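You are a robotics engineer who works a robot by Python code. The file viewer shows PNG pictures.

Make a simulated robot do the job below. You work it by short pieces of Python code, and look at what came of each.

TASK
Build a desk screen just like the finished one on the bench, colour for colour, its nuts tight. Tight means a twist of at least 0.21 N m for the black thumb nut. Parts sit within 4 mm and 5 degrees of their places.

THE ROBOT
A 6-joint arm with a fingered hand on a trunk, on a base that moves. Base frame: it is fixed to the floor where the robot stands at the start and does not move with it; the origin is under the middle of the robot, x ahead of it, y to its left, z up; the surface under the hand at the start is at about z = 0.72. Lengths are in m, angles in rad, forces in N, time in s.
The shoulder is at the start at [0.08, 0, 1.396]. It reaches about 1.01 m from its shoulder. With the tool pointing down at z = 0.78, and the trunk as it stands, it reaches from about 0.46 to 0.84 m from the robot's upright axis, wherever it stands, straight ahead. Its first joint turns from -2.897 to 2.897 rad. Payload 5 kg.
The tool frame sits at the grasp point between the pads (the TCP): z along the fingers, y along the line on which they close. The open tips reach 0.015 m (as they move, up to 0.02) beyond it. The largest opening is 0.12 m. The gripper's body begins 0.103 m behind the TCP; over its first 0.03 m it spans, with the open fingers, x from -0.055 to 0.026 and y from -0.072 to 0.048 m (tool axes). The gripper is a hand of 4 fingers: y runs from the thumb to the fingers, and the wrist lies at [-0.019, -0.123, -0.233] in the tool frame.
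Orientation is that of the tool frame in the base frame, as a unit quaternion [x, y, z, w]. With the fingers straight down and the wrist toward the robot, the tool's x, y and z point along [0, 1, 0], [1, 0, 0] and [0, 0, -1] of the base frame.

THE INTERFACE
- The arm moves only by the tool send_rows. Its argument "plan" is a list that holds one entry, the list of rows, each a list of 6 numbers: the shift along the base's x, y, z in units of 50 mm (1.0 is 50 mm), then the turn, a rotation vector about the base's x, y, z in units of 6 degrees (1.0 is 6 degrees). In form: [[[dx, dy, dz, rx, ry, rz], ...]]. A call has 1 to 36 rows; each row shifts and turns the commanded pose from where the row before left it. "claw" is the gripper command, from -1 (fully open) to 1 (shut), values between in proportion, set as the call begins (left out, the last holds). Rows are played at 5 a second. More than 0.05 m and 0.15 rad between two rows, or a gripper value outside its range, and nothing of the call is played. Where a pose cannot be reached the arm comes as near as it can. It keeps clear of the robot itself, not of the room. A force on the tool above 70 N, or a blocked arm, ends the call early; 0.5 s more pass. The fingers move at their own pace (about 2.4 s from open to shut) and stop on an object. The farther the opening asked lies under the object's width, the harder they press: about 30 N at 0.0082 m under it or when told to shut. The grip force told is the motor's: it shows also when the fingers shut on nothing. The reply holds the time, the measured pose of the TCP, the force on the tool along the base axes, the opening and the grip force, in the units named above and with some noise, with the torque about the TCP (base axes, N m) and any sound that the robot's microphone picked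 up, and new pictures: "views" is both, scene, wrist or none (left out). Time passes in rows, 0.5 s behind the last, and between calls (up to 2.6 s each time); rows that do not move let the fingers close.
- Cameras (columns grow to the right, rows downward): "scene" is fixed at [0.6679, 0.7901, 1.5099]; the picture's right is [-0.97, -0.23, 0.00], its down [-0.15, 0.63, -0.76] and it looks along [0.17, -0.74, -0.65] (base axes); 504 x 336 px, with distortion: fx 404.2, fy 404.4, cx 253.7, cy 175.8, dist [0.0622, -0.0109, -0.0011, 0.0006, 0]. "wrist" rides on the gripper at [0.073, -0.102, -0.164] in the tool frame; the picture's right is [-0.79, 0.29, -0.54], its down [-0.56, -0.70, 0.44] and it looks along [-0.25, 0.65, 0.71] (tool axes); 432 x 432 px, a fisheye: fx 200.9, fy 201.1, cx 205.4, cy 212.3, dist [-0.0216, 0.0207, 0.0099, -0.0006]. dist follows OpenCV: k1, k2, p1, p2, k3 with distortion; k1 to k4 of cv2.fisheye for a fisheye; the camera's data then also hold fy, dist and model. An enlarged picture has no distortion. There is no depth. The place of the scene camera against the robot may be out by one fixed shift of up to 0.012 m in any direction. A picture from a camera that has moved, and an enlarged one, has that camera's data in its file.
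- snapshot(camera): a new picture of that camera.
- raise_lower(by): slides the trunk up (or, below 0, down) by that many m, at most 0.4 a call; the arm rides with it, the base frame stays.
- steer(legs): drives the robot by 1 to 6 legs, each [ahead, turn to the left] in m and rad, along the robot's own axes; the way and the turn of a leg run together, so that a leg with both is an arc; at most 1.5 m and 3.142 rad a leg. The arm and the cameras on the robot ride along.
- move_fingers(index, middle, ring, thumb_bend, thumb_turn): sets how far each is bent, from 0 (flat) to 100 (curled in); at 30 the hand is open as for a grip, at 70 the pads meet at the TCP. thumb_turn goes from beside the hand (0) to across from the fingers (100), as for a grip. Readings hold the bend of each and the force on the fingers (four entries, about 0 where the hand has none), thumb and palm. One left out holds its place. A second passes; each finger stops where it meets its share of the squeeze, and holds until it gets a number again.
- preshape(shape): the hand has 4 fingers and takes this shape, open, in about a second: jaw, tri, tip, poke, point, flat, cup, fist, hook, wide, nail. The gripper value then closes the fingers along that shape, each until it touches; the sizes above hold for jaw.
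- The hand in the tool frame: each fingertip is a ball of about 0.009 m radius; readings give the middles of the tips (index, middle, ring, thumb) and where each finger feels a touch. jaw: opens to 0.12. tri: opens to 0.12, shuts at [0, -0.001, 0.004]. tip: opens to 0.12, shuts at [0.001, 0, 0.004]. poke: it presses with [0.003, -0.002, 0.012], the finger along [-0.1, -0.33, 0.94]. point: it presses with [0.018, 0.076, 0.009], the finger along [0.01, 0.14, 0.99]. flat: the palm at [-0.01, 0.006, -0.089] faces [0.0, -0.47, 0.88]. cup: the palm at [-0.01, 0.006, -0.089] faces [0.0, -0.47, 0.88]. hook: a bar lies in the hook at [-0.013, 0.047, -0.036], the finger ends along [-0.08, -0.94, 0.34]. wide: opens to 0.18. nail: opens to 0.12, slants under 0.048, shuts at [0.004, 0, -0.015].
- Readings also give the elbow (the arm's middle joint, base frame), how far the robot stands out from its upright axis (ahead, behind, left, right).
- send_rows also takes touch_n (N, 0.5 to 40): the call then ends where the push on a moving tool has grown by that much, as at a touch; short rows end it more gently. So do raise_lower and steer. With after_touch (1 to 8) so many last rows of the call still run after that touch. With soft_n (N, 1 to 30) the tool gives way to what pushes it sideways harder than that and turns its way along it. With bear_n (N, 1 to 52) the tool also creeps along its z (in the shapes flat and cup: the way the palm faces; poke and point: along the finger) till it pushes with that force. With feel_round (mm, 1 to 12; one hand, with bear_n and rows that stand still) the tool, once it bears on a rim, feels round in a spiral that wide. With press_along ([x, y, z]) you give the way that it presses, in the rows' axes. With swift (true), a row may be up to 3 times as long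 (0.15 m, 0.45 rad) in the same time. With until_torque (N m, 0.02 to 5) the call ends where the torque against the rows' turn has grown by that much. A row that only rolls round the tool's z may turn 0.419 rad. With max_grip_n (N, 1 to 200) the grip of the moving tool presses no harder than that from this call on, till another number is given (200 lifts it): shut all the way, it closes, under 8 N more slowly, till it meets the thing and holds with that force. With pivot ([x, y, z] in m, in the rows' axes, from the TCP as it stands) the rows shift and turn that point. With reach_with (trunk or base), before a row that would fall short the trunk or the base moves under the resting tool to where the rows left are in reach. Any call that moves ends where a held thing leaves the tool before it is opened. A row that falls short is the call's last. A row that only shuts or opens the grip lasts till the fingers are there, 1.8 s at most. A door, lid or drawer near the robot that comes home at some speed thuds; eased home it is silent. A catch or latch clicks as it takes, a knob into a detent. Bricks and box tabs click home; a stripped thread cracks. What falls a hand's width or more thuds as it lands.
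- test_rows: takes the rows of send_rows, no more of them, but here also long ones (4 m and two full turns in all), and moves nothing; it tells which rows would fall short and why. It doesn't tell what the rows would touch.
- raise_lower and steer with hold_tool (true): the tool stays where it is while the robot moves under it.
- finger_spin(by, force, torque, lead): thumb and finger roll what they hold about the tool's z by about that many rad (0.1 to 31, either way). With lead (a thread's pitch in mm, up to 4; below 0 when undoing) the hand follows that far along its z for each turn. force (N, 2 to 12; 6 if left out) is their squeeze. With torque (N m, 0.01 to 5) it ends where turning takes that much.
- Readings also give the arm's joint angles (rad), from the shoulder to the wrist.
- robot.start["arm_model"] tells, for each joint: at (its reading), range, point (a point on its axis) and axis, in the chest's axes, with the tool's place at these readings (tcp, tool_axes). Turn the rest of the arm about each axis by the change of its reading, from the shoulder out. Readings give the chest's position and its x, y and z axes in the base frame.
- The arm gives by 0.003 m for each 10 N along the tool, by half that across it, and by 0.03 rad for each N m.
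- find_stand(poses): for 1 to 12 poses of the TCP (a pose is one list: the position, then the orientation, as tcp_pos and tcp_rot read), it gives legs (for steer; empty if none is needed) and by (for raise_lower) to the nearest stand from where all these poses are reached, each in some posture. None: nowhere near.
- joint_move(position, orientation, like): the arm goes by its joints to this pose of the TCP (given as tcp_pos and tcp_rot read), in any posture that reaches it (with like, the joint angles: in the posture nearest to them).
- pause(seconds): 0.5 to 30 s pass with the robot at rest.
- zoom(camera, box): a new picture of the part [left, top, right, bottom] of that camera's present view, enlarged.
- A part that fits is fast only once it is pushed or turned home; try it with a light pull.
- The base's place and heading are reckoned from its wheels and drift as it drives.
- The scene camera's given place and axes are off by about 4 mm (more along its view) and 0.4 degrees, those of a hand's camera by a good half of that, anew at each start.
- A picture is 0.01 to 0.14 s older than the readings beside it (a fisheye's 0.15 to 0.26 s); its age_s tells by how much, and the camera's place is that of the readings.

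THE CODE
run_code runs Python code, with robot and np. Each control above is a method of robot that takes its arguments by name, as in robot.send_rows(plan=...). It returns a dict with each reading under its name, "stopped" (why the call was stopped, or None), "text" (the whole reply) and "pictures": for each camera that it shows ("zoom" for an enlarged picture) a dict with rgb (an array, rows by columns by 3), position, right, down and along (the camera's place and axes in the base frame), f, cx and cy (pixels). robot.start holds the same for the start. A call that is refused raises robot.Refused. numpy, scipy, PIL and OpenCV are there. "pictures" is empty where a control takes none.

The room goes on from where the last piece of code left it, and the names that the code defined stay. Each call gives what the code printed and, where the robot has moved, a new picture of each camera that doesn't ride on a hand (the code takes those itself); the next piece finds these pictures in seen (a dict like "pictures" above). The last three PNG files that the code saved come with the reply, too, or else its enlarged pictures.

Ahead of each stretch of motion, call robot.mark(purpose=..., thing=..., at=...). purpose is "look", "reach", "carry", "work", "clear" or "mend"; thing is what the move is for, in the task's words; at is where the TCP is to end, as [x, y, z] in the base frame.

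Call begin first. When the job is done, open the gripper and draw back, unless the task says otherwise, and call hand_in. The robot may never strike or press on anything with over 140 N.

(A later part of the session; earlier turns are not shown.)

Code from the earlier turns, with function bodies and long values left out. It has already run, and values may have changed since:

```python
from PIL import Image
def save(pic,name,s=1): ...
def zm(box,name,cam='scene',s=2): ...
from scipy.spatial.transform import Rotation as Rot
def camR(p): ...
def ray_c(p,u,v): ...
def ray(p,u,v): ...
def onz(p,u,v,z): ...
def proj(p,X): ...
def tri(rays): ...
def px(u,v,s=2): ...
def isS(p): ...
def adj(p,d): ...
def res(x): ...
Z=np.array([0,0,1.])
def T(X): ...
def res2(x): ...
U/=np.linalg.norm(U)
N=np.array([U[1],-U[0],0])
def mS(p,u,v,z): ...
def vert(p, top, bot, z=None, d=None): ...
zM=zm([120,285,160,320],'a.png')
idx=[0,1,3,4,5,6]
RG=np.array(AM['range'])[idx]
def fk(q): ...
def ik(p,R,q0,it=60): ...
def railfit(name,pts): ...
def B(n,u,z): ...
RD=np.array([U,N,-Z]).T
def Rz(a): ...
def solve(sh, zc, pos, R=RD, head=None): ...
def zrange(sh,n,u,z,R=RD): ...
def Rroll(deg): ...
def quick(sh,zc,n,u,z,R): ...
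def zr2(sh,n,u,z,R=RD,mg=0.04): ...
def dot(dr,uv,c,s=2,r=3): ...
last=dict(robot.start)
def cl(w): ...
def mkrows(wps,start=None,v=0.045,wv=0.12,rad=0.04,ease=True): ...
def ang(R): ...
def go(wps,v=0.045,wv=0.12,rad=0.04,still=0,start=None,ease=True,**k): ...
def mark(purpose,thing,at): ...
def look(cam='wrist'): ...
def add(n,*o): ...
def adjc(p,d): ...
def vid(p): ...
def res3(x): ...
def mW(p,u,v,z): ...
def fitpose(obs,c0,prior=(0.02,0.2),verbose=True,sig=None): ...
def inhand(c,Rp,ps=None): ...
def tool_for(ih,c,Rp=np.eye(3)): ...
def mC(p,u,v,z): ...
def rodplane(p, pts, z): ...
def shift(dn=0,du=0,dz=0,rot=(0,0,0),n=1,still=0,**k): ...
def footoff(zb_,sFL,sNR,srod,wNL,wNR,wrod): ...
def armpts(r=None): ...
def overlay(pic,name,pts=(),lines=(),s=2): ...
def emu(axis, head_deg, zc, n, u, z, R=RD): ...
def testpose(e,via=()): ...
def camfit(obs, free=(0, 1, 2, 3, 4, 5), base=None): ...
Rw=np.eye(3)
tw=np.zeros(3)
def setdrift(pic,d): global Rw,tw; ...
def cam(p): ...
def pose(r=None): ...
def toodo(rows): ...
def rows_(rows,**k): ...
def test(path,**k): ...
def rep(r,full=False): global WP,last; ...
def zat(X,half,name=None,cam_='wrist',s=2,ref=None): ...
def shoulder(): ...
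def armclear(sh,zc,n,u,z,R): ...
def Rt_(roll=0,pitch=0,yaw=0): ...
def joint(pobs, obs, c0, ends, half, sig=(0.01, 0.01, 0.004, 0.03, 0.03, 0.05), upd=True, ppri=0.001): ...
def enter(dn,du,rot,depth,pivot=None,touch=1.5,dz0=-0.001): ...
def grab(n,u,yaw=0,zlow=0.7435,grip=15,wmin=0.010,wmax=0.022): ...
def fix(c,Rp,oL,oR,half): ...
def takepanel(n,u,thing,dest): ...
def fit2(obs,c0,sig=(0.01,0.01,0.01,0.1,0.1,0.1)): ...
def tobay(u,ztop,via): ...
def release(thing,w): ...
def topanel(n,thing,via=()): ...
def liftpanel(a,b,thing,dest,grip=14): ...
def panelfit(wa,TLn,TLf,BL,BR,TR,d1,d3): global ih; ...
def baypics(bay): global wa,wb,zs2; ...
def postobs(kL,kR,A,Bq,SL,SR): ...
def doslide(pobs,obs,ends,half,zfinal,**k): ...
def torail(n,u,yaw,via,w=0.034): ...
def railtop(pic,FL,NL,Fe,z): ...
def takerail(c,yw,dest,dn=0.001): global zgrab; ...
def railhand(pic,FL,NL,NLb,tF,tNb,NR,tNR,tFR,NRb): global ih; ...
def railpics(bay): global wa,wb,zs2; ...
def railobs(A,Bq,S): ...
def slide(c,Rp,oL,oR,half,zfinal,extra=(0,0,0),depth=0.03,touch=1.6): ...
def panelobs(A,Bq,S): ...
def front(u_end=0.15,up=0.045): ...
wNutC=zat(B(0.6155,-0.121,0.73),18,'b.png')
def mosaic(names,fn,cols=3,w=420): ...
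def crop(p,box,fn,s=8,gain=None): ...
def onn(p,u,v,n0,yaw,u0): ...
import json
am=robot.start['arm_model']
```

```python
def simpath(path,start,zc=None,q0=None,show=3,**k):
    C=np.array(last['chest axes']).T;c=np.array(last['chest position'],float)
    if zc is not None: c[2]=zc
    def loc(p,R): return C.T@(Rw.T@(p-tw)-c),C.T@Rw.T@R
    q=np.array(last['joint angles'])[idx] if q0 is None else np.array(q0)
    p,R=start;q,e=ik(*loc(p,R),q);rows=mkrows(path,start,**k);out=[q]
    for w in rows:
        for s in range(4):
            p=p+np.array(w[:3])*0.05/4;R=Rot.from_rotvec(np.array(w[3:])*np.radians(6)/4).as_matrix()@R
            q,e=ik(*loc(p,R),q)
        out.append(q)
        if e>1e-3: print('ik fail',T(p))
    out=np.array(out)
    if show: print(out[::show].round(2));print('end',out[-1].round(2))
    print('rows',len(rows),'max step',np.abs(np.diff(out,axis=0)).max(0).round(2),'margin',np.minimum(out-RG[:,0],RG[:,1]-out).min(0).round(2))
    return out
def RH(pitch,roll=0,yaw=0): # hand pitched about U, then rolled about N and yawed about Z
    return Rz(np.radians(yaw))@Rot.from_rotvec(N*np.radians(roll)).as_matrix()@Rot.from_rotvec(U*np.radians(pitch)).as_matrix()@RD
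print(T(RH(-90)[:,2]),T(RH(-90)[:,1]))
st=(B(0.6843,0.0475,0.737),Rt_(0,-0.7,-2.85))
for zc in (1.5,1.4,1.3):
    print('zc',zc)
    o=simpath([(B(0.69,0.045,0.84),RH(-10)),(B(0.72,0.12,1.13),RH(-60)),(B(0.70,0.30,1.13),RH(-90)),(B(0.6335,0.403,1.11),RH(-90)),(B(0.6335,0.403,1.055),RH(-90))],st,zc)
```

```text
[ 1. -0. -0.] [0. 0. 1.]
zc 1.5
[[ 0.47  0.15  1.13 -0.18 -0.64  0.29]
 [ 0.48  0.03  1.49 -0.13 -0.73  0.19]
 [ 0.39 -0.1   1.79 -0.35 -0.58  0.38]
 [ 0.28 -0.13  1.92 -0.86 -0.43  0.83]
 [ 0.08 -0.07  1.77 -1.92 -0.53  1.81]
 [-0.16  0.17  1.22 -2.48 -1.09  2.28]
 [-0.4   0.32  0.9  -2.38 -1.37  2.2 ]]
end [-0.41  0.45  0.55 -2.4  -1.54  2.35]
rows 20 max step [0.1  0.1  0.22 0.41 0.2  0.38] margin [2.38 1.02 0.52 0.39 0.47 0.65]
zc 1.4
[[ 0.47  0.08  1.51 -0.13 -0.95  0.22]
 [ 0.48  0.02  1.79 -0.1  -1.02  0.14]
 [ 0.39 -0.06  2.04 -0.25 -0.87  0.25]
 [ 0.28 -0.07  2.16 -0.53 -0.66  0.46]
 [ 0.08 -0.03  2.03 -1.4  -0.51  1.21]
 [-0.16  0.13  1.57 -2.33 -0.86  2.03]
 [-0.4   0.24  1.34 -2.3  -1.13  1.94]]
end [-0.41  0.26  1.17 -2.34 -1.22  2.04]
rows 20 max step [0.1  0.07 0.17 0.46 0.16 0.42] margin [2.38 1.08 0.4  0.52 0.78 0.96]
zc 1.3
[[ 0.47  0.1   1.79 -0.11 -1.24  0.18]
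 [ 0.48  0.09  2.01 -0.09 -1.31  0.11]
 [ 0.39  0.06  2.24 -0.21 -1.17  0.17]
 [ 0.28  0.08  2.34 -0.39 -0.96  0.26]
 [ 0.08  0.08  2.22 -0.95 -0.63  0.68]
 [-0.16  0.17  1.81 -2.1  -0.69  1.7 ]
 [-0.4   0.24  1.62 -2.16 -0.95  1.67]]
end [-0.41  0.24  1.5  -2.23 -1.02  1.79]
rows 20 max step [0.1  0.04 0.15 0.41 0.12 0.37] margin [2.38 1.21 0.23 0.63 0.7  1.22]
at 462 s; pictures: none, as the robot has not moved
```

```python
release('white panel',0.022)
p,R=pose();Rb=Rt_(0,-1.5,-2.85)
path=[(p+Z*0.09,R),(B(0.672,0.12,1.095),Rb),(B(0.684,0.0475,0.87),Rb)]
if test(path,v=0.045,rad=0.035):
    mark('reach','top bar',B(0.684,0.0475,0.739))
    go(path,v=0.045,rad=0.035,claw=cl(0.032))
    rep(robot.raise_lower(by=-0.098))
    rep(robot.pause(seconds=0.5))
    wa=zat(B(0.688,0.16,0.74),100,'a.png');wb=zat(B(0.675,-0.1,0.74),40,'b.png');wc=zat(B(0.684,0.08,0.74),35,'c.png')
```

```text
t 463.5 nuz [0.6341 0.3364 1.013 ] ang [ 0.72 -2.91 -2.58] F [-0.4  0.1  0.5] Tq [-0.01 -0.   -0.01] w 0.0208 ff 0.2 [0.0, 0.0, 0.0, 0.0, 0.0] zc 1.4969 
  | mean F nuz [ 0.23 -0.04  0.15]
t 467.0 nuz [0.6849 0.0469 0.8694] ang [ 0.16 -1.46 -2.64] F [ 0.2 -0.  -0.2] Tq [0.   0.04 0.02] w 0.0296 ff 0.0 [0.0, 0.1, 0.0, 0.0, 0.1] zc 1.4969 
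t 468.7 nuz [0.6861 0.0466 0.7726] ang [ 0.03 -1.65 -2.64] F [ 0.2  0.4 -0.5] Tq [ 0.02  0.01 -0.01] w 0.0296 ff 0.1 [0.1, 0.1, 0.0, 0.0, 0.1] zc 1.4004 
t 469.2 nuz [0.6862 0.0467 0.7723] ang [ 0.03 -1.65 -2.64] F [ 0.1 -0.3  0.4] Tq [0.01 0.   0.03] w 0.0296 ff 0.1 [0.1, 0.0, 0.0, 0.0, 0.0] zc 1.4004 
  | mean F nuz [ 0.45  0.22 -0.44]
at 469 s; pictures: scene, a.png, b.png, c.png
```

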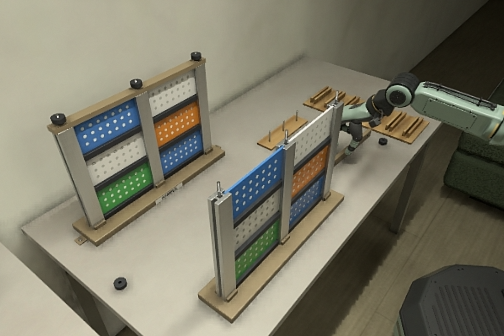

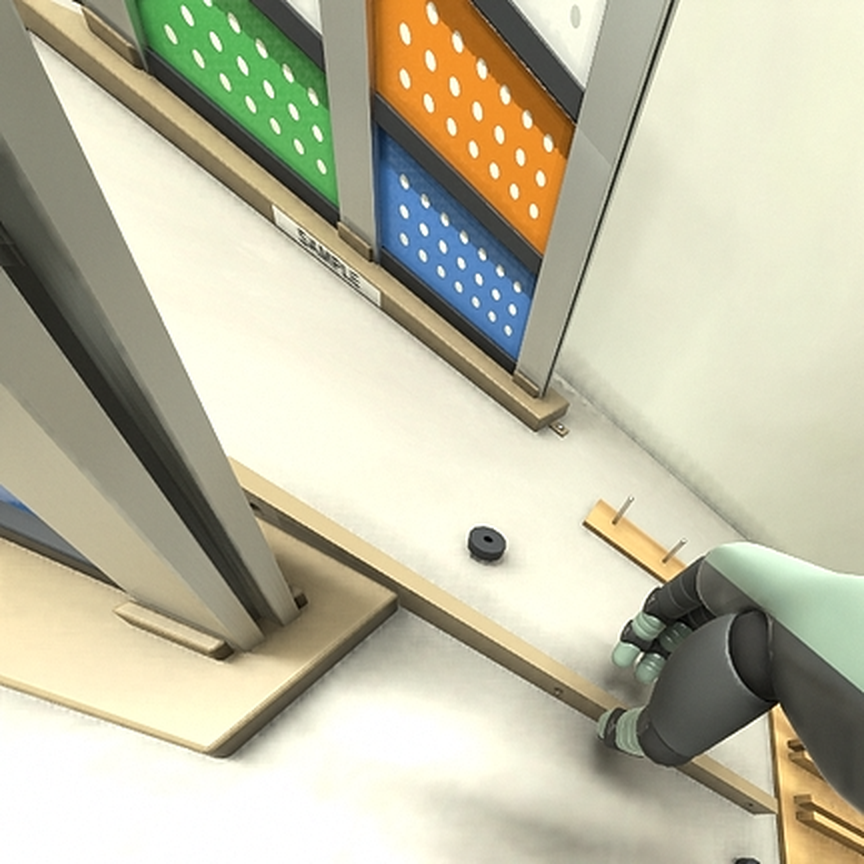

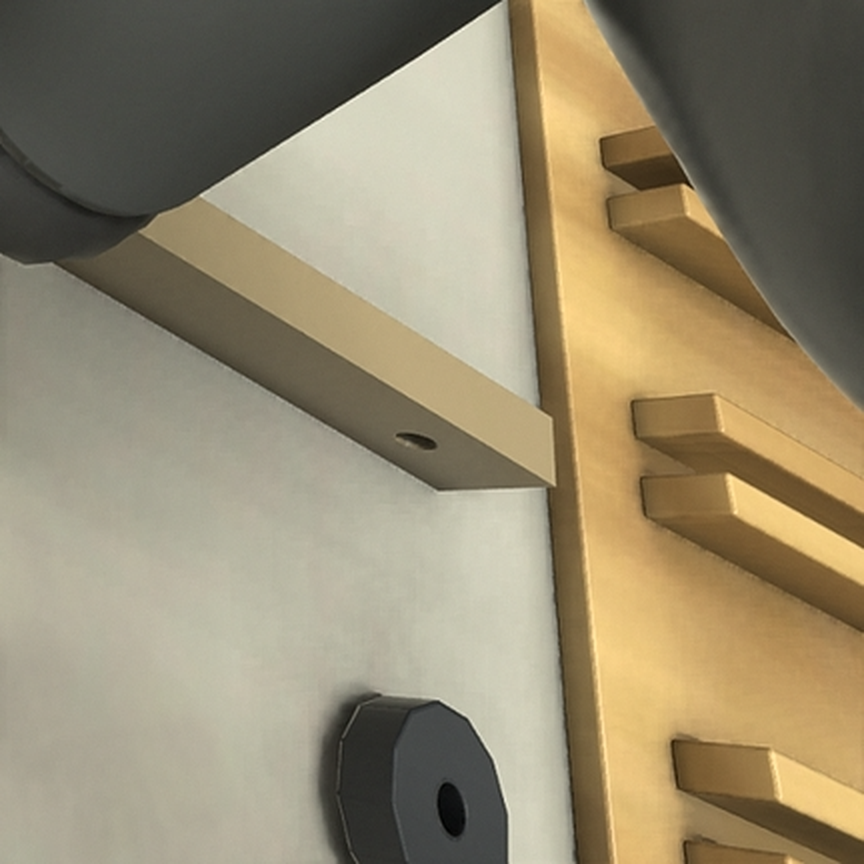

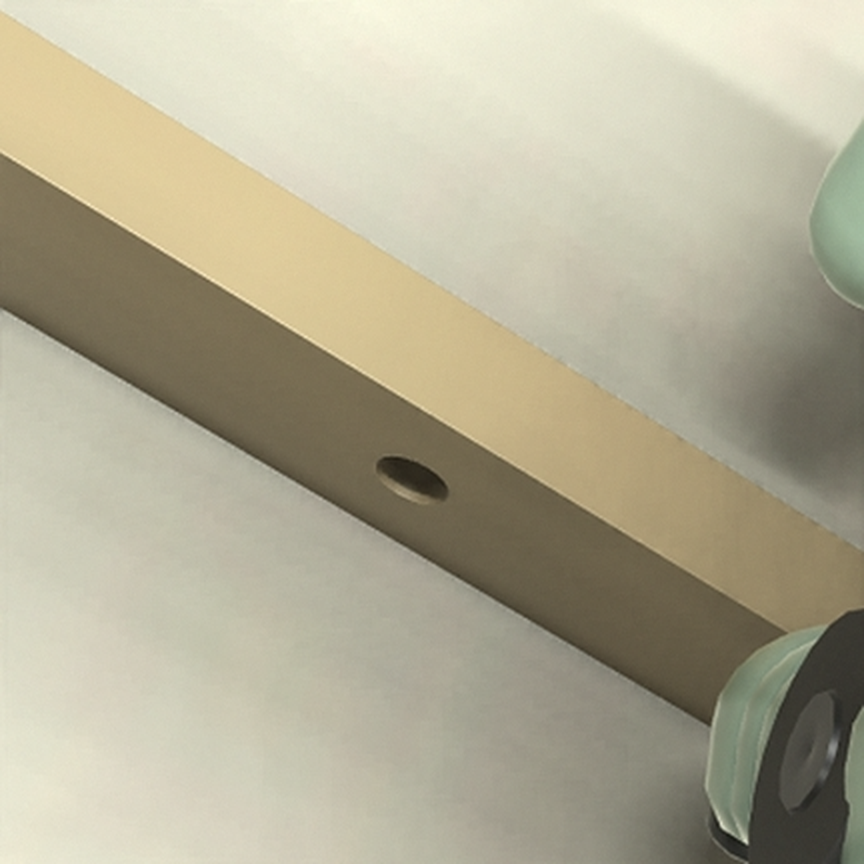

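```python
for q in [(0,156),(786,631),(0,12),(864,551)]: print(mC(wc,*q,0.747))
for q in [(0,309),(712,724)]: print(mC(wc,*q,0.721))
print('hole',mC(wc,412,480,0.734),mC(wb,416,440,0.734),mC(wa,257,506,0.734))
print(mC(wb,556,487,0.747),mC(wb,553,417,0.747),mC(wb,438,490,0.721))
print('nutB',mC(wa,488,539,0.737),'nutC',mC(wb,452,808,0.737))
print(last['fingertips'])
```

```text
[0.68  0.128 0.747]
[0.6761 0.0441 0.747 ]
[0.6924 0.135  0.747 ]
[0.6878 0.0387 0.747 ]
[0.6799 0.121  0.721 ]
[0.6762 0.0381 0.721 ]
hole [0.678  0.0806 0.734 ] [ 0.6681 -0.1181  0.734 ] [0.69   0.2806 0.734 ]
[ 0.6667 -0.1397  0.747 ] [ 0.6787 -0.1405  0.747 ] [ 0.6669 -0.1398  0.721 ]
nutB [0.7632 0.1865 0.737 ] nutC [ 0.6152 -0.1207  0.737 ]
[[0.0106, 0.0253, 0.0052], [-0.0111, 0.0245, 0.0032], [-0.0322, -0.0082, -0.066], [0.0001, -0.0259, 0.0042]]
at 469 s; pictures: none, as the robot has not moved
```

```python
g0=(B(0.6823,0.0476,0.739),Rt_(0,-2,-2.75))
barpath=[(B(0.688,0.046,0.80),RH(-2,0,-2.75)),(B(0.705,0.045,0.95),RH(-25,1,-2.75)),(B(0.69,0.07,1.135),RH(-45,2,-2)),(B(0.645,0.25,1.15),RH(-75,3,0)),(B(0.6285,0.403,1.125),RH(-92,3,0))]
o=simpath(barpath,g0,v=0.04,wv=0.1,rad=0.05,show=2)
print(test([g0]+barpath+[(B(0.6285,0.403,1.055),RH(-92,5,4)),(B(0.58,0.403,1.05),RH(-92,5,4))],v=0.048,wv=0.14,rad=0.001,ease=False))
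```

```text
[[ 0.47  0.07  1.53 -0.14 -0.93  0.22]
 [ 0.47  0.07  1.64 -0.13 -1.04  0.2 ]
 [ 0.47  0.03  1.84 -0.14 -1.07  0.2 ]
 [ 0.45 -0.01  2.   -0.18 -1.    0.22]
 [ 0.43 -0.03  2.15 -0.23 -0.97  0.24]
 [ 0.38 -0.03  2.29 -0.29 -0.97  0.26]
 [ 0.28 -0.04  2.36 -0.45 -0.91  0.36]
 [ 0.06 -0.09  2.28 -0.91 -0.73  0.75]
 [-0.13 -0.07  2.12 -1.47 -0.72  1.23]
 [-0.28  0.01  1.88 -1.91 -0.84  1.6 ]
 [-0.38  0.16  1.56 -2.19 -1.03  1.84]
 [-0.42  0.25  1.36 -2.3  -1.15  1.94]]
end [-0.42  0.25  1.36 -2.3  -1.15  1.94]
rows 22 max step [0.11 0.08 0.17 0.29 0.1  0.25] margin [2.39 1.06 0.21 0.56 0.86 1.06]
True
at 469 s; pictures: scene
```

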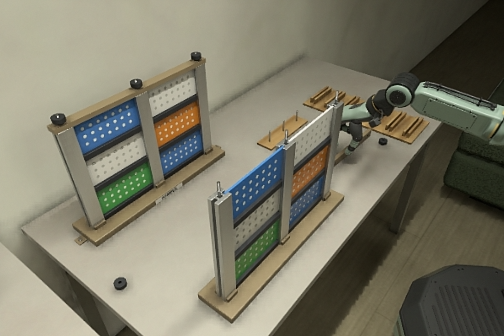

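```python
t=T(pose()[0]);d=B(0.6823-t[0],0.0476-t[1],0)/0.05;dz=(0.739-t[2])/0.05;rv=B(0,-0.35,-0.1)/6
rows_([[d[0],d[1],dz*0.2,*rv],[0,0,dz*0.45,0,0,0],[0,0,dz*0.35,0,0,0]])
r=rows_([[0]*6]*2,claw=1,max_grip_n=28)
ok=0.004<r['gripper_width']<0.014 and min(r['finger forces'][:2])>4
if ok:
    mark('carry','top bar',B(0.6285,0.403,1.055))
    r=shift(0.002,0,0.025,n=2,still=2)
    w0=zat(pose()[0]+U*0.02,130,'a.png')
    print(r['fingertips'])
```

```text
t 470.2 nuz [0.6815 0.047  0.7386] ang [ 0.1  -1.97 -2.89] F [-0.3  0.3 -0.2] Tq [-0.03 -0.    0.02] w 0.0296 ff 0.1 [0.0, 0.0, 0.0, 0.1, 0.0] zc 1.4004 
t 472.1 nuz [0.6812 0.0469 0.7382] ang [ 0.1  -1.97 -2.89] F [ 0.8 -0.2  0.2] Tq [ 0.1  -0.02 -0.08] w 0.0057 ff 28.0 [14.6, 11.8, 0.0, 0.0, 26.3] zc 1.4004 
  | mean F nuz [ 0.2  -0.02  0.01]
  | touch: [[0.0118, 0.0057, 0.0046], [-0.0129, 0.0068, 0.0038], -, [-0.0003, -0.0049, 0.0036]]
t 473.2 nuz [0.6833 0.0479 0.764 ] ang [ 0.01 -1.91 -2.99] F [-0.1  0.  -1. ] Tq [-0.09 -0.01  0.  ] w 0.0058 ff 27.6 [13.9, 12.3, 0.0, 0.1, 26.2] zc 1.4004 
  | mean F nuz [ 0.04  0.04 -1.6 ]
  | touch: [[0.0122, 0.0064, 0.0045], [-0.0123, 0.0074, 0.0045], -, [0.0, -0.0054, 0.0039]]
[[0.0123, 0.0134, 0.0051], [-0.0117, 0.0137, 0.0042], [-0.0339, -0.0053, -0.0775], [0.0001, -0.0121, 0.003]]
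at 473 s; pictures: scene, a.png
```

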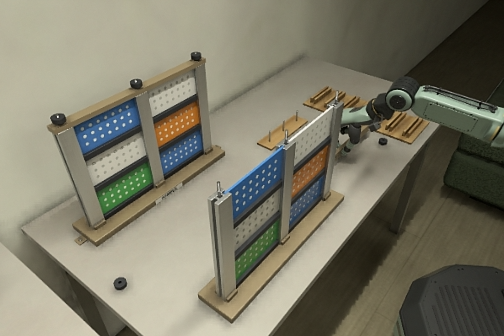

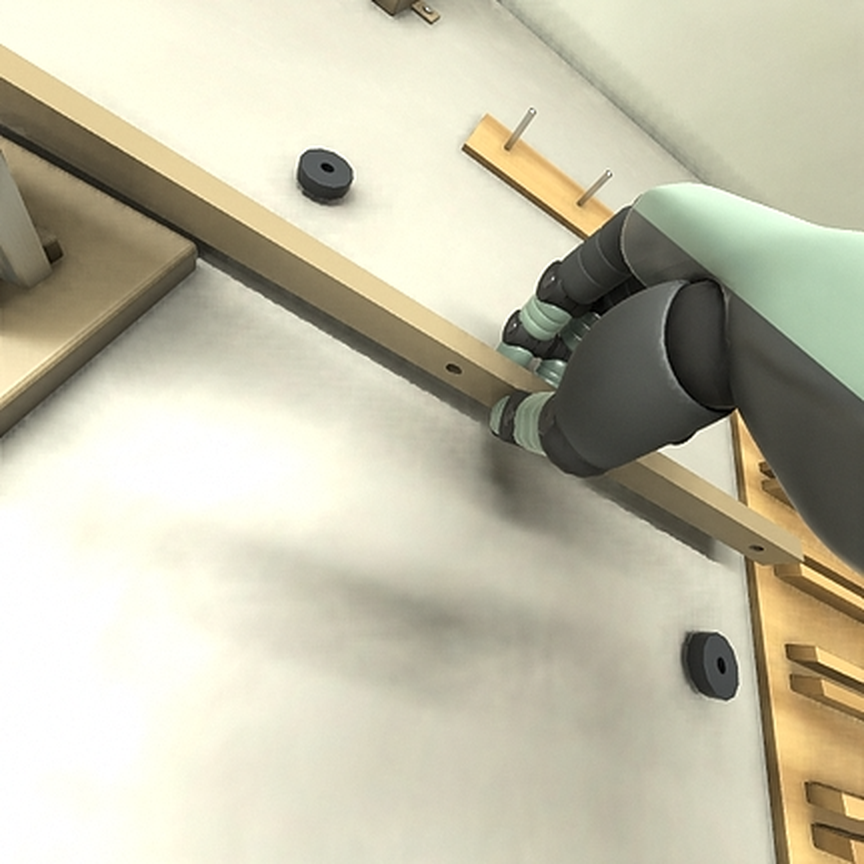

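```python
h2,h3=onn(w0,454,368,0.6772,-2.9,0.0479),onn(w0,756,548,0.6772,-2.9,0.0479);print(h2,h3,np.degrees(np.arctan2(h2[2]-h3[2],h2[1]-h3[1])))
if abs(np.degrees(np.arctan2(h2[2]-h3[2],h2[1]-h3[1])))<5:
    barpath[0]=(B(0.692,0.047,0.83),RH(-4,1,-2.75))
    r=go(barpath,v=0.04,wv=0.1,rad=0.05,still=3)
    wa=zat(pose()[0]+U*0.18,60,'a.png');wb=zat(pose()[0]-U*0.13,45,'b.png')
    zs2=zat(B(0.6335,0.47,1.10),70,'c.png','scene')
```

```text
[0.6788 0.08   0.7574] [ 0.6687 -0.1198  0.7661] -2.481725706367755
t 478.4 nuz [0.6294 0.4038 1.1244] ang [  2.28 -91.88  -2.17] F [-0.2  0.1 -1.1] Tq [-0.07 -0.01 -0.03] w 0.0064 ff 28.5 [14.0, 12.1, 0.0, 0.1, 27.8] zc 1.4004 
  | mean F nuz [-0.1 -0.1 -1.8]
  | touch: [[0.0116, 0.0046, 0.0038], [-0.0116, 0.0075, 0.0044], -, [-0.0006, -0.0062, 0.0038]]
at 478 s; pictures: scene, a.png, b.png, c.png
```

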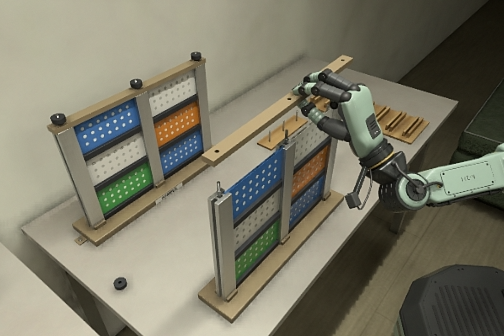

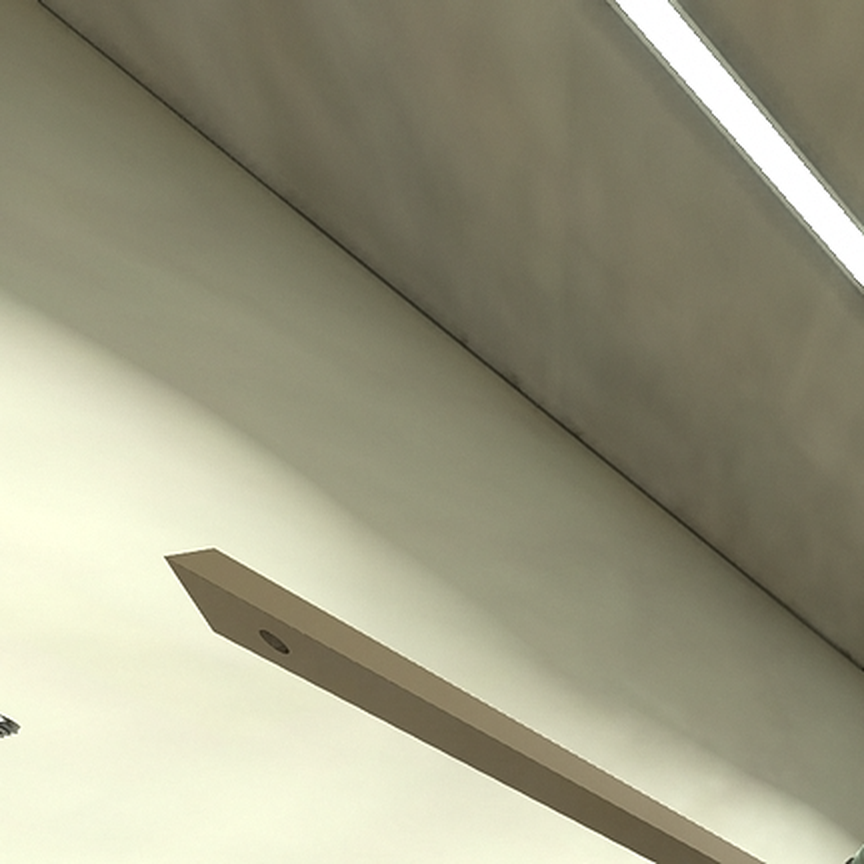

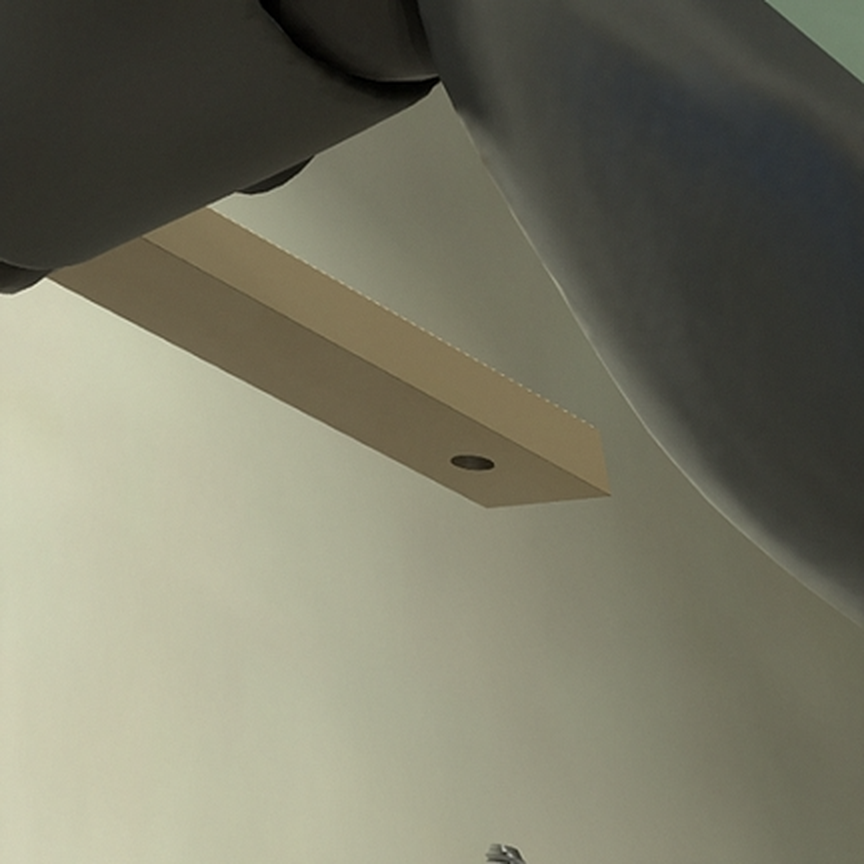

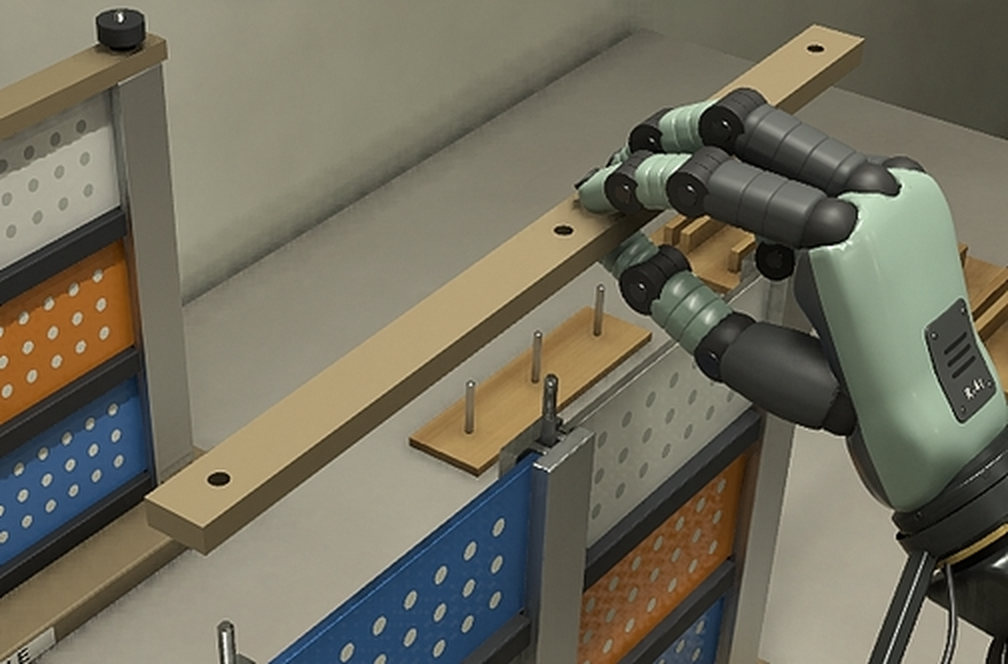

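```python
bw,bl,bh=0.013,0.222,0.012
obs=[((-bw,bl,0),wa,165,557),((-bw,bl,bh),wa,214,548),((bw,bl,0),wa,214,630),((0,0.2,0),wa,274,641),
     ((-bw,-bl,0),wb,611,495),((-bw,-bl,bh),wb,597,428),((bw,-bl,0),wb,487,507),((0,-0.2,0),wb,472,462),
     ((0,0.2,bh),zs2,218,478),((0,0,bh),zs2,563,230),((0,-0.2,bh),zs2,815,48),((bw,bl,bh),zs2,146,497),((-bw,bl,bh),zs2,203,527),((-bw,bl,0),zs2,206,555),((bw,-bl,bh),zs2,813,25),((-bw,-bl,bh),zs2,865,39)]
c,Rp=fit2(obs,np.array([0.6335,0.436,1.118]),sig=(0.02,0.02,0.02,0.2,0.2,0.3))
ih=inhand(c,Rp)
for k,u in [(1,0.6365),(2,0.4362),(3,0.2363)]: print(k,[(proj(cam(q),B(0.6335,u,1.063))[0]*2+0.5).round(0) for q in (wa,wb,zs2)])
pt,Rt=tool_for(ih,(0.6335,0.4363,1.071));print(T(pt),ang(Rt))
```

```text
centre [0.6339 0.4337 1.1166] lean [-1.15  0.51  0.07] scene shift [-0.0005  0.001   0.0016] res [1.1 0.8 1.1 1.4 0.5 0.3 0.8 0.8 0.8 0.3 0.7 1.  0.4 0.1 0.3 0.5]
1 [array([ 24., 707.]), array([-2925.,  -709.]), array([226., 625.])]
2 [array([ 742., 1029.]), array([-579.,  343.]), array([552., 375.])]
3 [array([1075., 1178.]), array([509., 831.]), array([793., 192.])]
[0.6289 0.4063 1.0782] [  3.1309 -92.3708  -3.1451]
at 478 s; pictures: none, as the robot has not moved
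```

```python
go([(pt,Rt)],v=0.016,still=3)
def barpics():
    global wa,wb,wc,zs1,zs2,zs3
    wa=zat(B(0.6335,0.6365,1.064),14);wc=zat(B(0.6335,0.4362,1.064),22);wb=zat(B(0.6335,0.2363,1.064),16)
    zs1=zat(B(0.6335,0.6365,1.066),15,None,'scene');zs2=zat(B(0.6335,0.4362,1.066),13,None,'scene');zs3=zat(B(0.6335,0.2363,1.066),12,None,'scene')
    M=Image.new('RGB',(1296,432))
    for i,q in enumerate((wa,wc,wb)): M.paste(Image.fromarray(q['rgb']),(432*i,0))
    M.save('a.png')
    M=Image.new('RGB',(1512,336))
    for i,q in enumerate((zs1,zs2,zs3)): M.paste(Image.fromarray(q['rgb']),(504*i,0))
    M.save('b.png')
barpics()
```

```text
t 480.0 nuz [0.629  0.405  1.0772] ang [  3.11 -92.39  -2.65] F [ 0.1 -0.4 -1.1] Tq [-0.07  0.02 -0.04] w 0.0064 ff 28.0 [14.1, 12.2, 0.0, 0.0, 27.9] zc 1.4004 
  | mean F nuz [-0.03 -0.24 -1.87]
  | touch: [[0.0114, 0.006, 0.0041], [-0.0113, 0.0068, 0.0037], -, [-0.0005, -0.0061, 0.0047]]
at 480 s; pictures: scene, a.png, b.png
```

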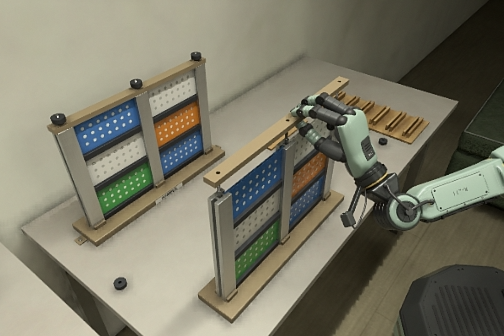

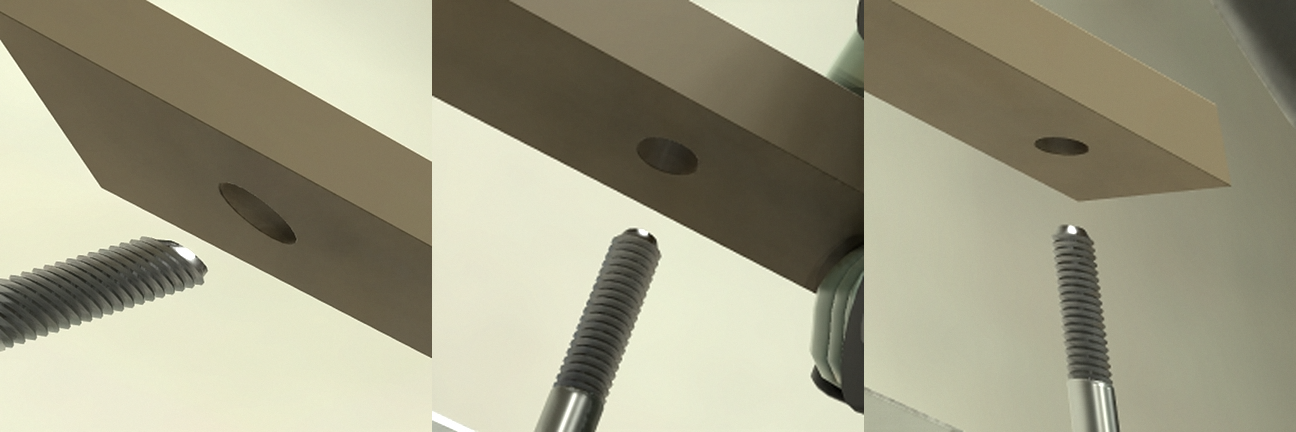

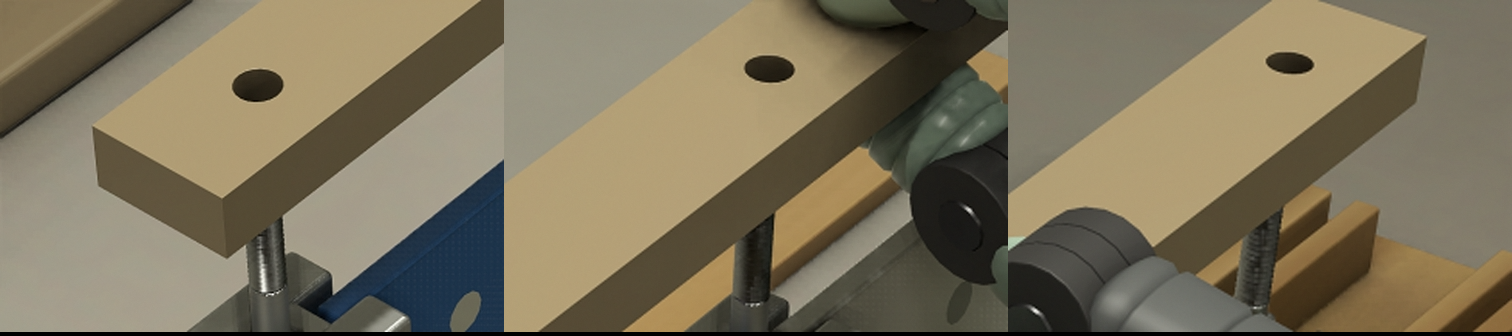

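```python
def vplane(p,uv,z):
    o,d=ray(cam(p),*uv);o,d=T(o),T(d);h=d[:2]/np.linalg.norm(d[:2]);return o,np.array([-h[1],h[0]]),d
def holeoff(views,u):
    A=[];b=[]
    for p,hole,rod in views:
        o,nn,_=vplane(p,rod,0);_,n2,d2=vplane(p,hole,0);D=np.linalg.norm(np.array([0.6335,u])-o[:2])
        h2=d2[:2]/np.linalg.norm(d2[:2]);A.append(nn);b.append(D*(h2@nn))
        print('   normal',nn.round(2),'off mm',round(b[-1]*1000,2),'hole z',round(o[2]+D*d2[2]/np.linalg.norm(d2[:2]),4),'rod off abs mm',round(1000*(nn@(o[:2]-[0.6335,u])),2))
    return np.array(A),np.array(b)
def baroff(V):
    AA=[];bb=[]
    for u,views in V:
        A,b=holeoff(views,u)
        if len(b)>1: print(u,'hole - rod (mm)',(np.linalg.lstsq(A,b,rcond=None)[0]*1000).round(2))
        for a,y in zip(A,b): AA.append([a[0],a[1],-a[0]*(u-0.4363)]);bb.append(y)
    x=np.linalg.lstsq(np.array(AA),np.array(bb),rcond=None)[0];print('dn,du mm',(x[:2]*1000).round(2),'yaw',np.degrees(x[2]).round(2),'res',((np.array(AA)@x-bb)*1000).round(2));return x
x=baroff([(0.6365,[(wa,(257.5,213.5),(150,268)),(zs1,(258,85),(266,250))]),(0.4362,[(wc,(235,156),(204,250)),(zs2,(265.5,69),(250,245))]),(0.2363,[(wb,(197.5,146),(209.5,245)),(zs3,(281.5,62.5),(253.5,245))])])
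for p,tip,u in [(wa,(186,257),0.6365),(wc,(208,234),0.4362),(wb,(208,230),0.2363)]:
    o,nn,d=vplane(p,tip,0);print('tip z',o[2]+np.linalg.norm(np.array([0.6335,u])-o[:2])*d[2]/np.linalg.norm(d[:2]))
```

```text
normal [-0.68  0.73] off mm 1.9 hole z 1.0689 rod off abs mm -1.66
   normal [0.71 0.71] off mm -0.58 hole z 1.0827 rod off abs mm -0.08
0.6365 hole - rod (mm) [-1.77  0.96]
   normal [0.26 0.96] off mm 0.67 hole z 1.0709 rod off abs mm 1.07
   normal [0.84 0.54] off mm -0.61 hole z 1.0838 rod off abs mm 0.26
0.4362 hole - rod (mm) [-1.42  1.08]
   normal [0.83 0.56] off mm -0.03 hole z 1.0728 rod off abs mm 0.8
   normal [0.9  0.43] off mm -0.08 hole z 1.0852 rod off abs mm -0.17
0.2363 hole - rod (mm) [-0.2   0.24]
dn,du mm [-1.22  0.97] yaw 0.17 res [ 0.03 -0.02 -0.06  0.11  0.04 -0.08]
tip z 1.059358823195087
tip z 1.0602608004998149
tip z 1.0608440457656814
at 480 s; pictures: none, as the robot has not moved
```

```python
def nudge(dn,du,dz,rot,pivot,n=2,still=3,**k):
    p,R=pose();rv=B(*rot);arm=p-B(*pivot);d=B(dn,du,dz)+Rot.from_rotvec(np.radians(rv)).as_matrix()@arm-arm
    return rows_([list(np.r_[d/0.05/n,rv/6/n])]*n+[[0]*6]*still,**k)
nudge(0.0012,-0.001,-0.005,(0.3,0,-0.17),(0.6335,0.4363,1.071))
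barpics()
```

```text
t 481.1 nuz [0.6281 0.4046 1.0731] ang [  3.26 -92.67  -3.72] F [-0.9 -0.1 -2.4] Tq [-0.06  0.04  0.01] w 0.0065 ff 27.5 [14.1, 12.1, 0.0, 0.1, 27.9] zc 1.4004 
  | mean F nuz [-0.33 -0.24 -1.84]
  | touch: [[0.0104, 0.0058, 0.0046], [-0.0112, 0.0071, 0.0036], -, [0.0002, -0.0059, 0.0038]]
at 481 s; pictures: scene, a.png, b.png
```

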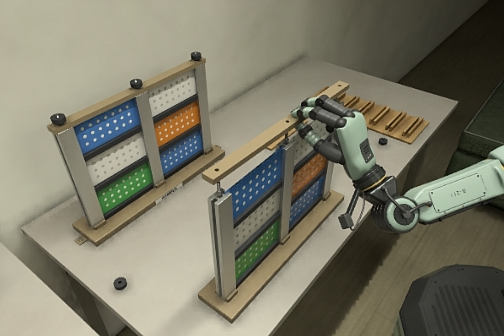

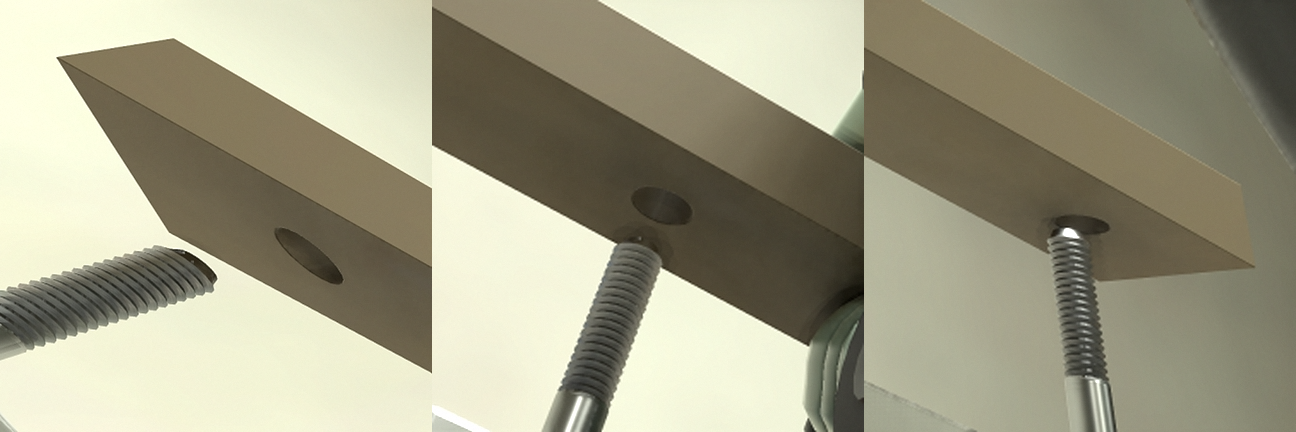

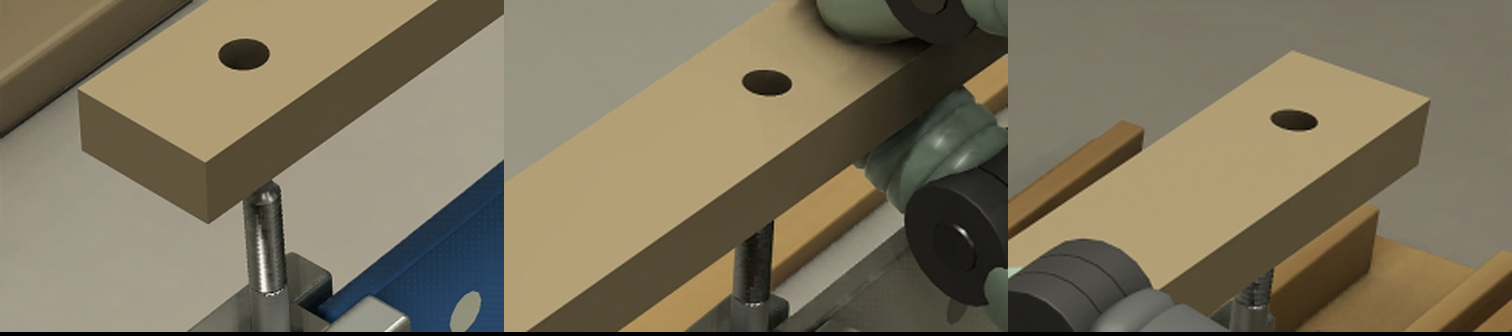

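```python
x=baroff([(0.6365,[(wa,(309,256),(150,276)),(zs1,(244,54),(266,250))]),(0.4362,[(wc,(229.5,205.5),(204,255)),(zs2,(263,82),(250,245))]),(0.2363,[(wb,(218,224),(206,245)),(zs3,(286,120),(248.5,290))])])
old=(wa,wc,wb)
rep(robot.pause(seconds=0.5))
barpics()
```

```text
normal [-0.68  0.73] off mm -2.71 hole z 1.0693 rod off abs mm -1.67
   normal [0.71 0.71] off mm 1.16 hole z 1.0889 rod off abs mm -0.08
0.6365 hole - rod (mm) [ 2.76 -1.13]
   normal [0.28 0.96] off mm -0.72 hole z 1.0652 rod off abs mm 1.27
   normal [0.84 0.54] off mm -0.36 hole z 1.0815 rod off abs mm 0.26
0.4362 hole - rod (mm) [ 0.06 -0.76]
   normal [0.84 0.55] off mm -2.06 hole z 1.062 rod off abs mm 0.73
   normal [0.9  0.43] off mm -1.87 hole z 1.0753 rod off abs mm -0.46
0.2363 hole - rod (mm) [-1.02 -2.21]
dn,du mm [ 0.5  -1.06] yaw -0.63 res [ 0.09  0.01 -0.17  0.2   0.06 -0.12]
t 481.6 nuz [0.6281 0.4047 1.0732] ang [  3.26 -92.67  -3.72] F [-0.3 -0.  -1.8] Tq [-0.08 -0.02 -0.03] w 0.006 ff 28.0 [14.3, 13.0, 0.0, 0.1, 29.0] zc 1.4004 
  | mean F nuz [-0.35  0.18 -1.6 ]
  | touch: [[0.0117, 0.0043, 0.0047], [-0.0132, 0.0069, 0.0043], -, [-0.0001, -0.0055, 0.004]]
at 482 s; pictures: scene, a.png, b.png
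```

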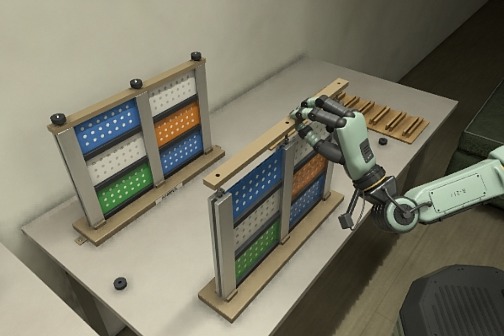

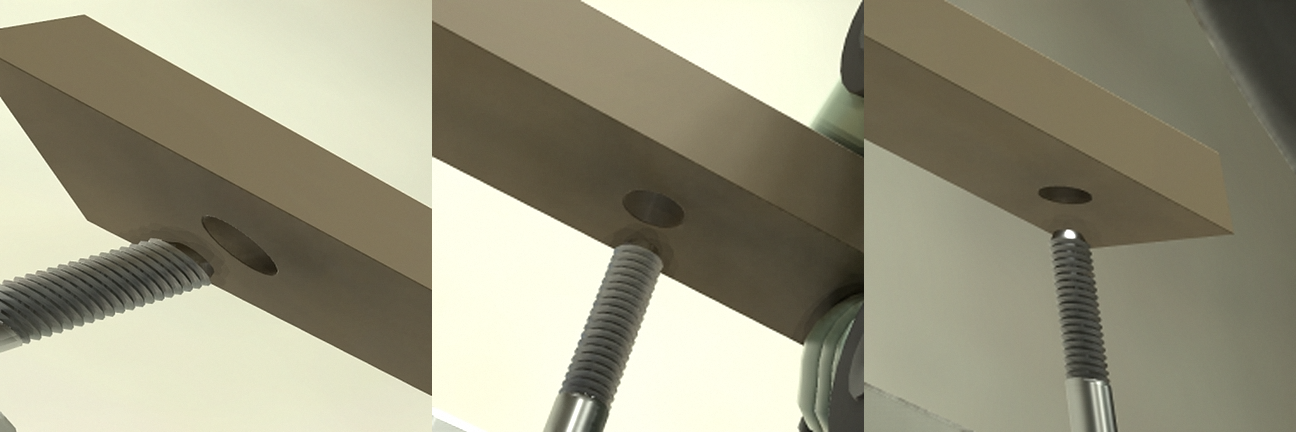

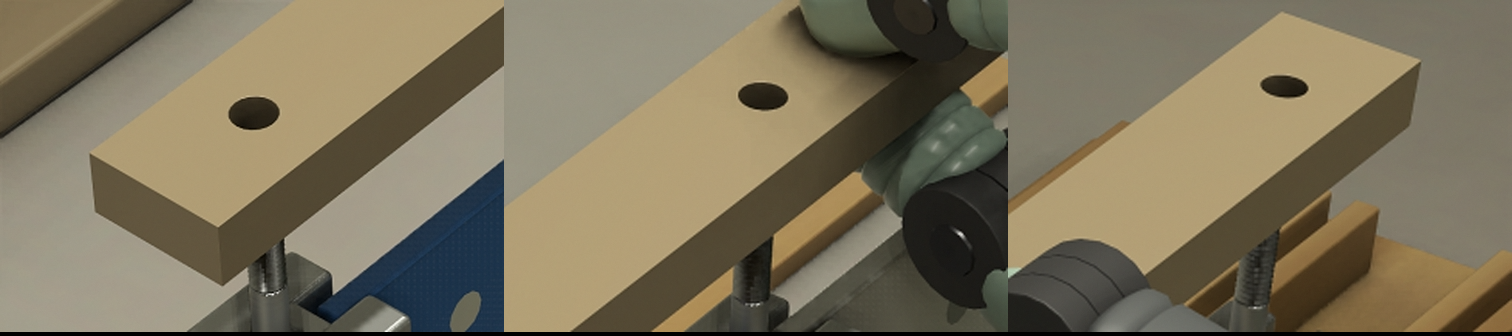

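```python
x=baroff([(0.6365,[(wa,(239.5,245),(150,269)),(zs1,(254,113),(266,250))]),(0.4362,[(wc,(221,208.5),(204.5,258)),(zs2,(259,96),(250,245))]),(0.2363,[(wb,(201,194.5),(207.5,248)),(zs3,(276,86),(253.5,245))])])
rep(robot.pause(seconds=1.0))
barpics()
```

```text
normal [-0.68  0.73] off mm -0.28 hole z 1.0637 rod off abs mm -1.82
   normal [0.71 0.71] off mm 0.32 hole z 1.0774 rod off abs mm -0.08
0.6365 hole - rod (mm) [0.43 0.02]
   normal [0.28 0.96] off mm 0.26 hole z 1.0645 rod off abs mm 1.06
   normal [0.84 0.54] off mm 0.11 hole z 1.0789 rod off abs mm 0.26
0.4362 hole - rod (mm) [-0.06  0.29]
   normal [0.84 0.55] off mm -0.09 hole z 1.0661 rod off abs mm 0.51
   normal [0.9  0.43] off mm 0.23 hole z 1.081 rod off abs mm -0.17
0.2363 hole - rod (mm) [ 1.2 -2. ]
dn,du mm [0.21 0.07] yaw -0.05 res [ 0.06  0.02 -0.13  0.11  0.15 -0.17]
t 482.6 nuz [0.6281 0.4047 1.0731] ang [  3.26 -92.67  -3.72] F [-0.8 -0.9 -1.7] Tq [-0.04  0.    0.  ] w 0.006 ff 28.2 [14.2, 12.7, 0.1, 0.0, 28.8] zc 1.4004 
  | mean F nuz [ 0.09  0.01 -1.44]
  | touch: [[0.0118, 0.004, 0.0047], [-0.0133, 0.0069, 0.0046], -, [0.0, -0.0061, 0.0041]]
at 483 s; pictures: scene, a.png, b.png
```

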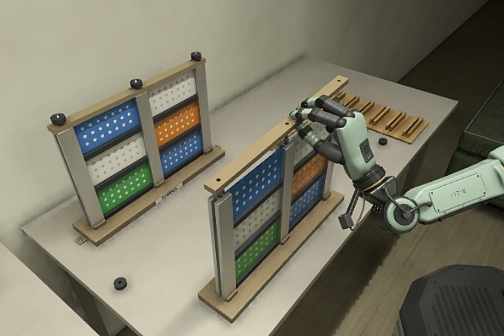

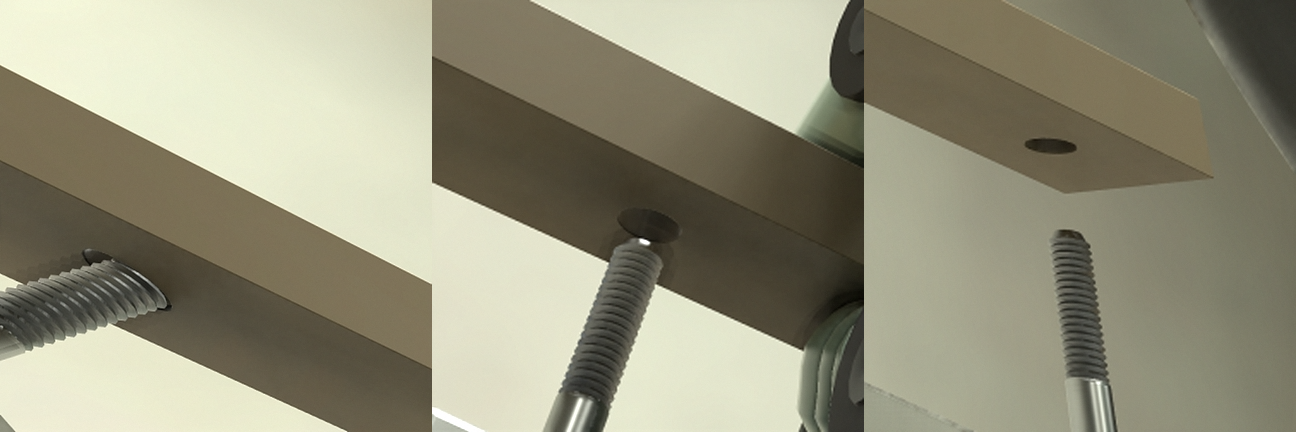

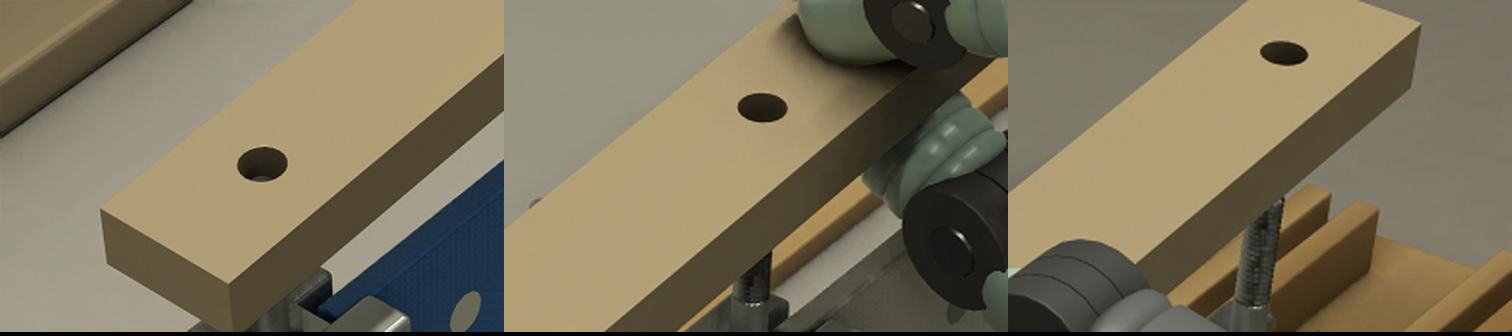

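```python
mark('carry','top bar',B(0.6285,0.4047,1.056))
nudge(0,0,-0.012,(1.4,0,0),(0.6335,0.4363,1.064),n=6,still=2,touch_n=4)
barpics()
```

```text
t 484.4 nuz [0.629  0.4043 1.0604] ang [  4.43 -92.5   -4.82] F [ 0.5 -0.9 -1.5] Tq [-0.04  0.    0.01] w 0.0059 ff 28.3 [14.4, 11.4, 0.1, 0.0, 27.6] zc 1.4004 
  | mean F nuz [-0.12 -0.21 -1.53]
  | touch: [[0.0093, 0.0043, 0.0045], [-0.0131, 0.0066, 0.0042], -, [0.0003, -0.0061, 0.0039]]
at 484 s; pictures: scene, a.png, b.png
```

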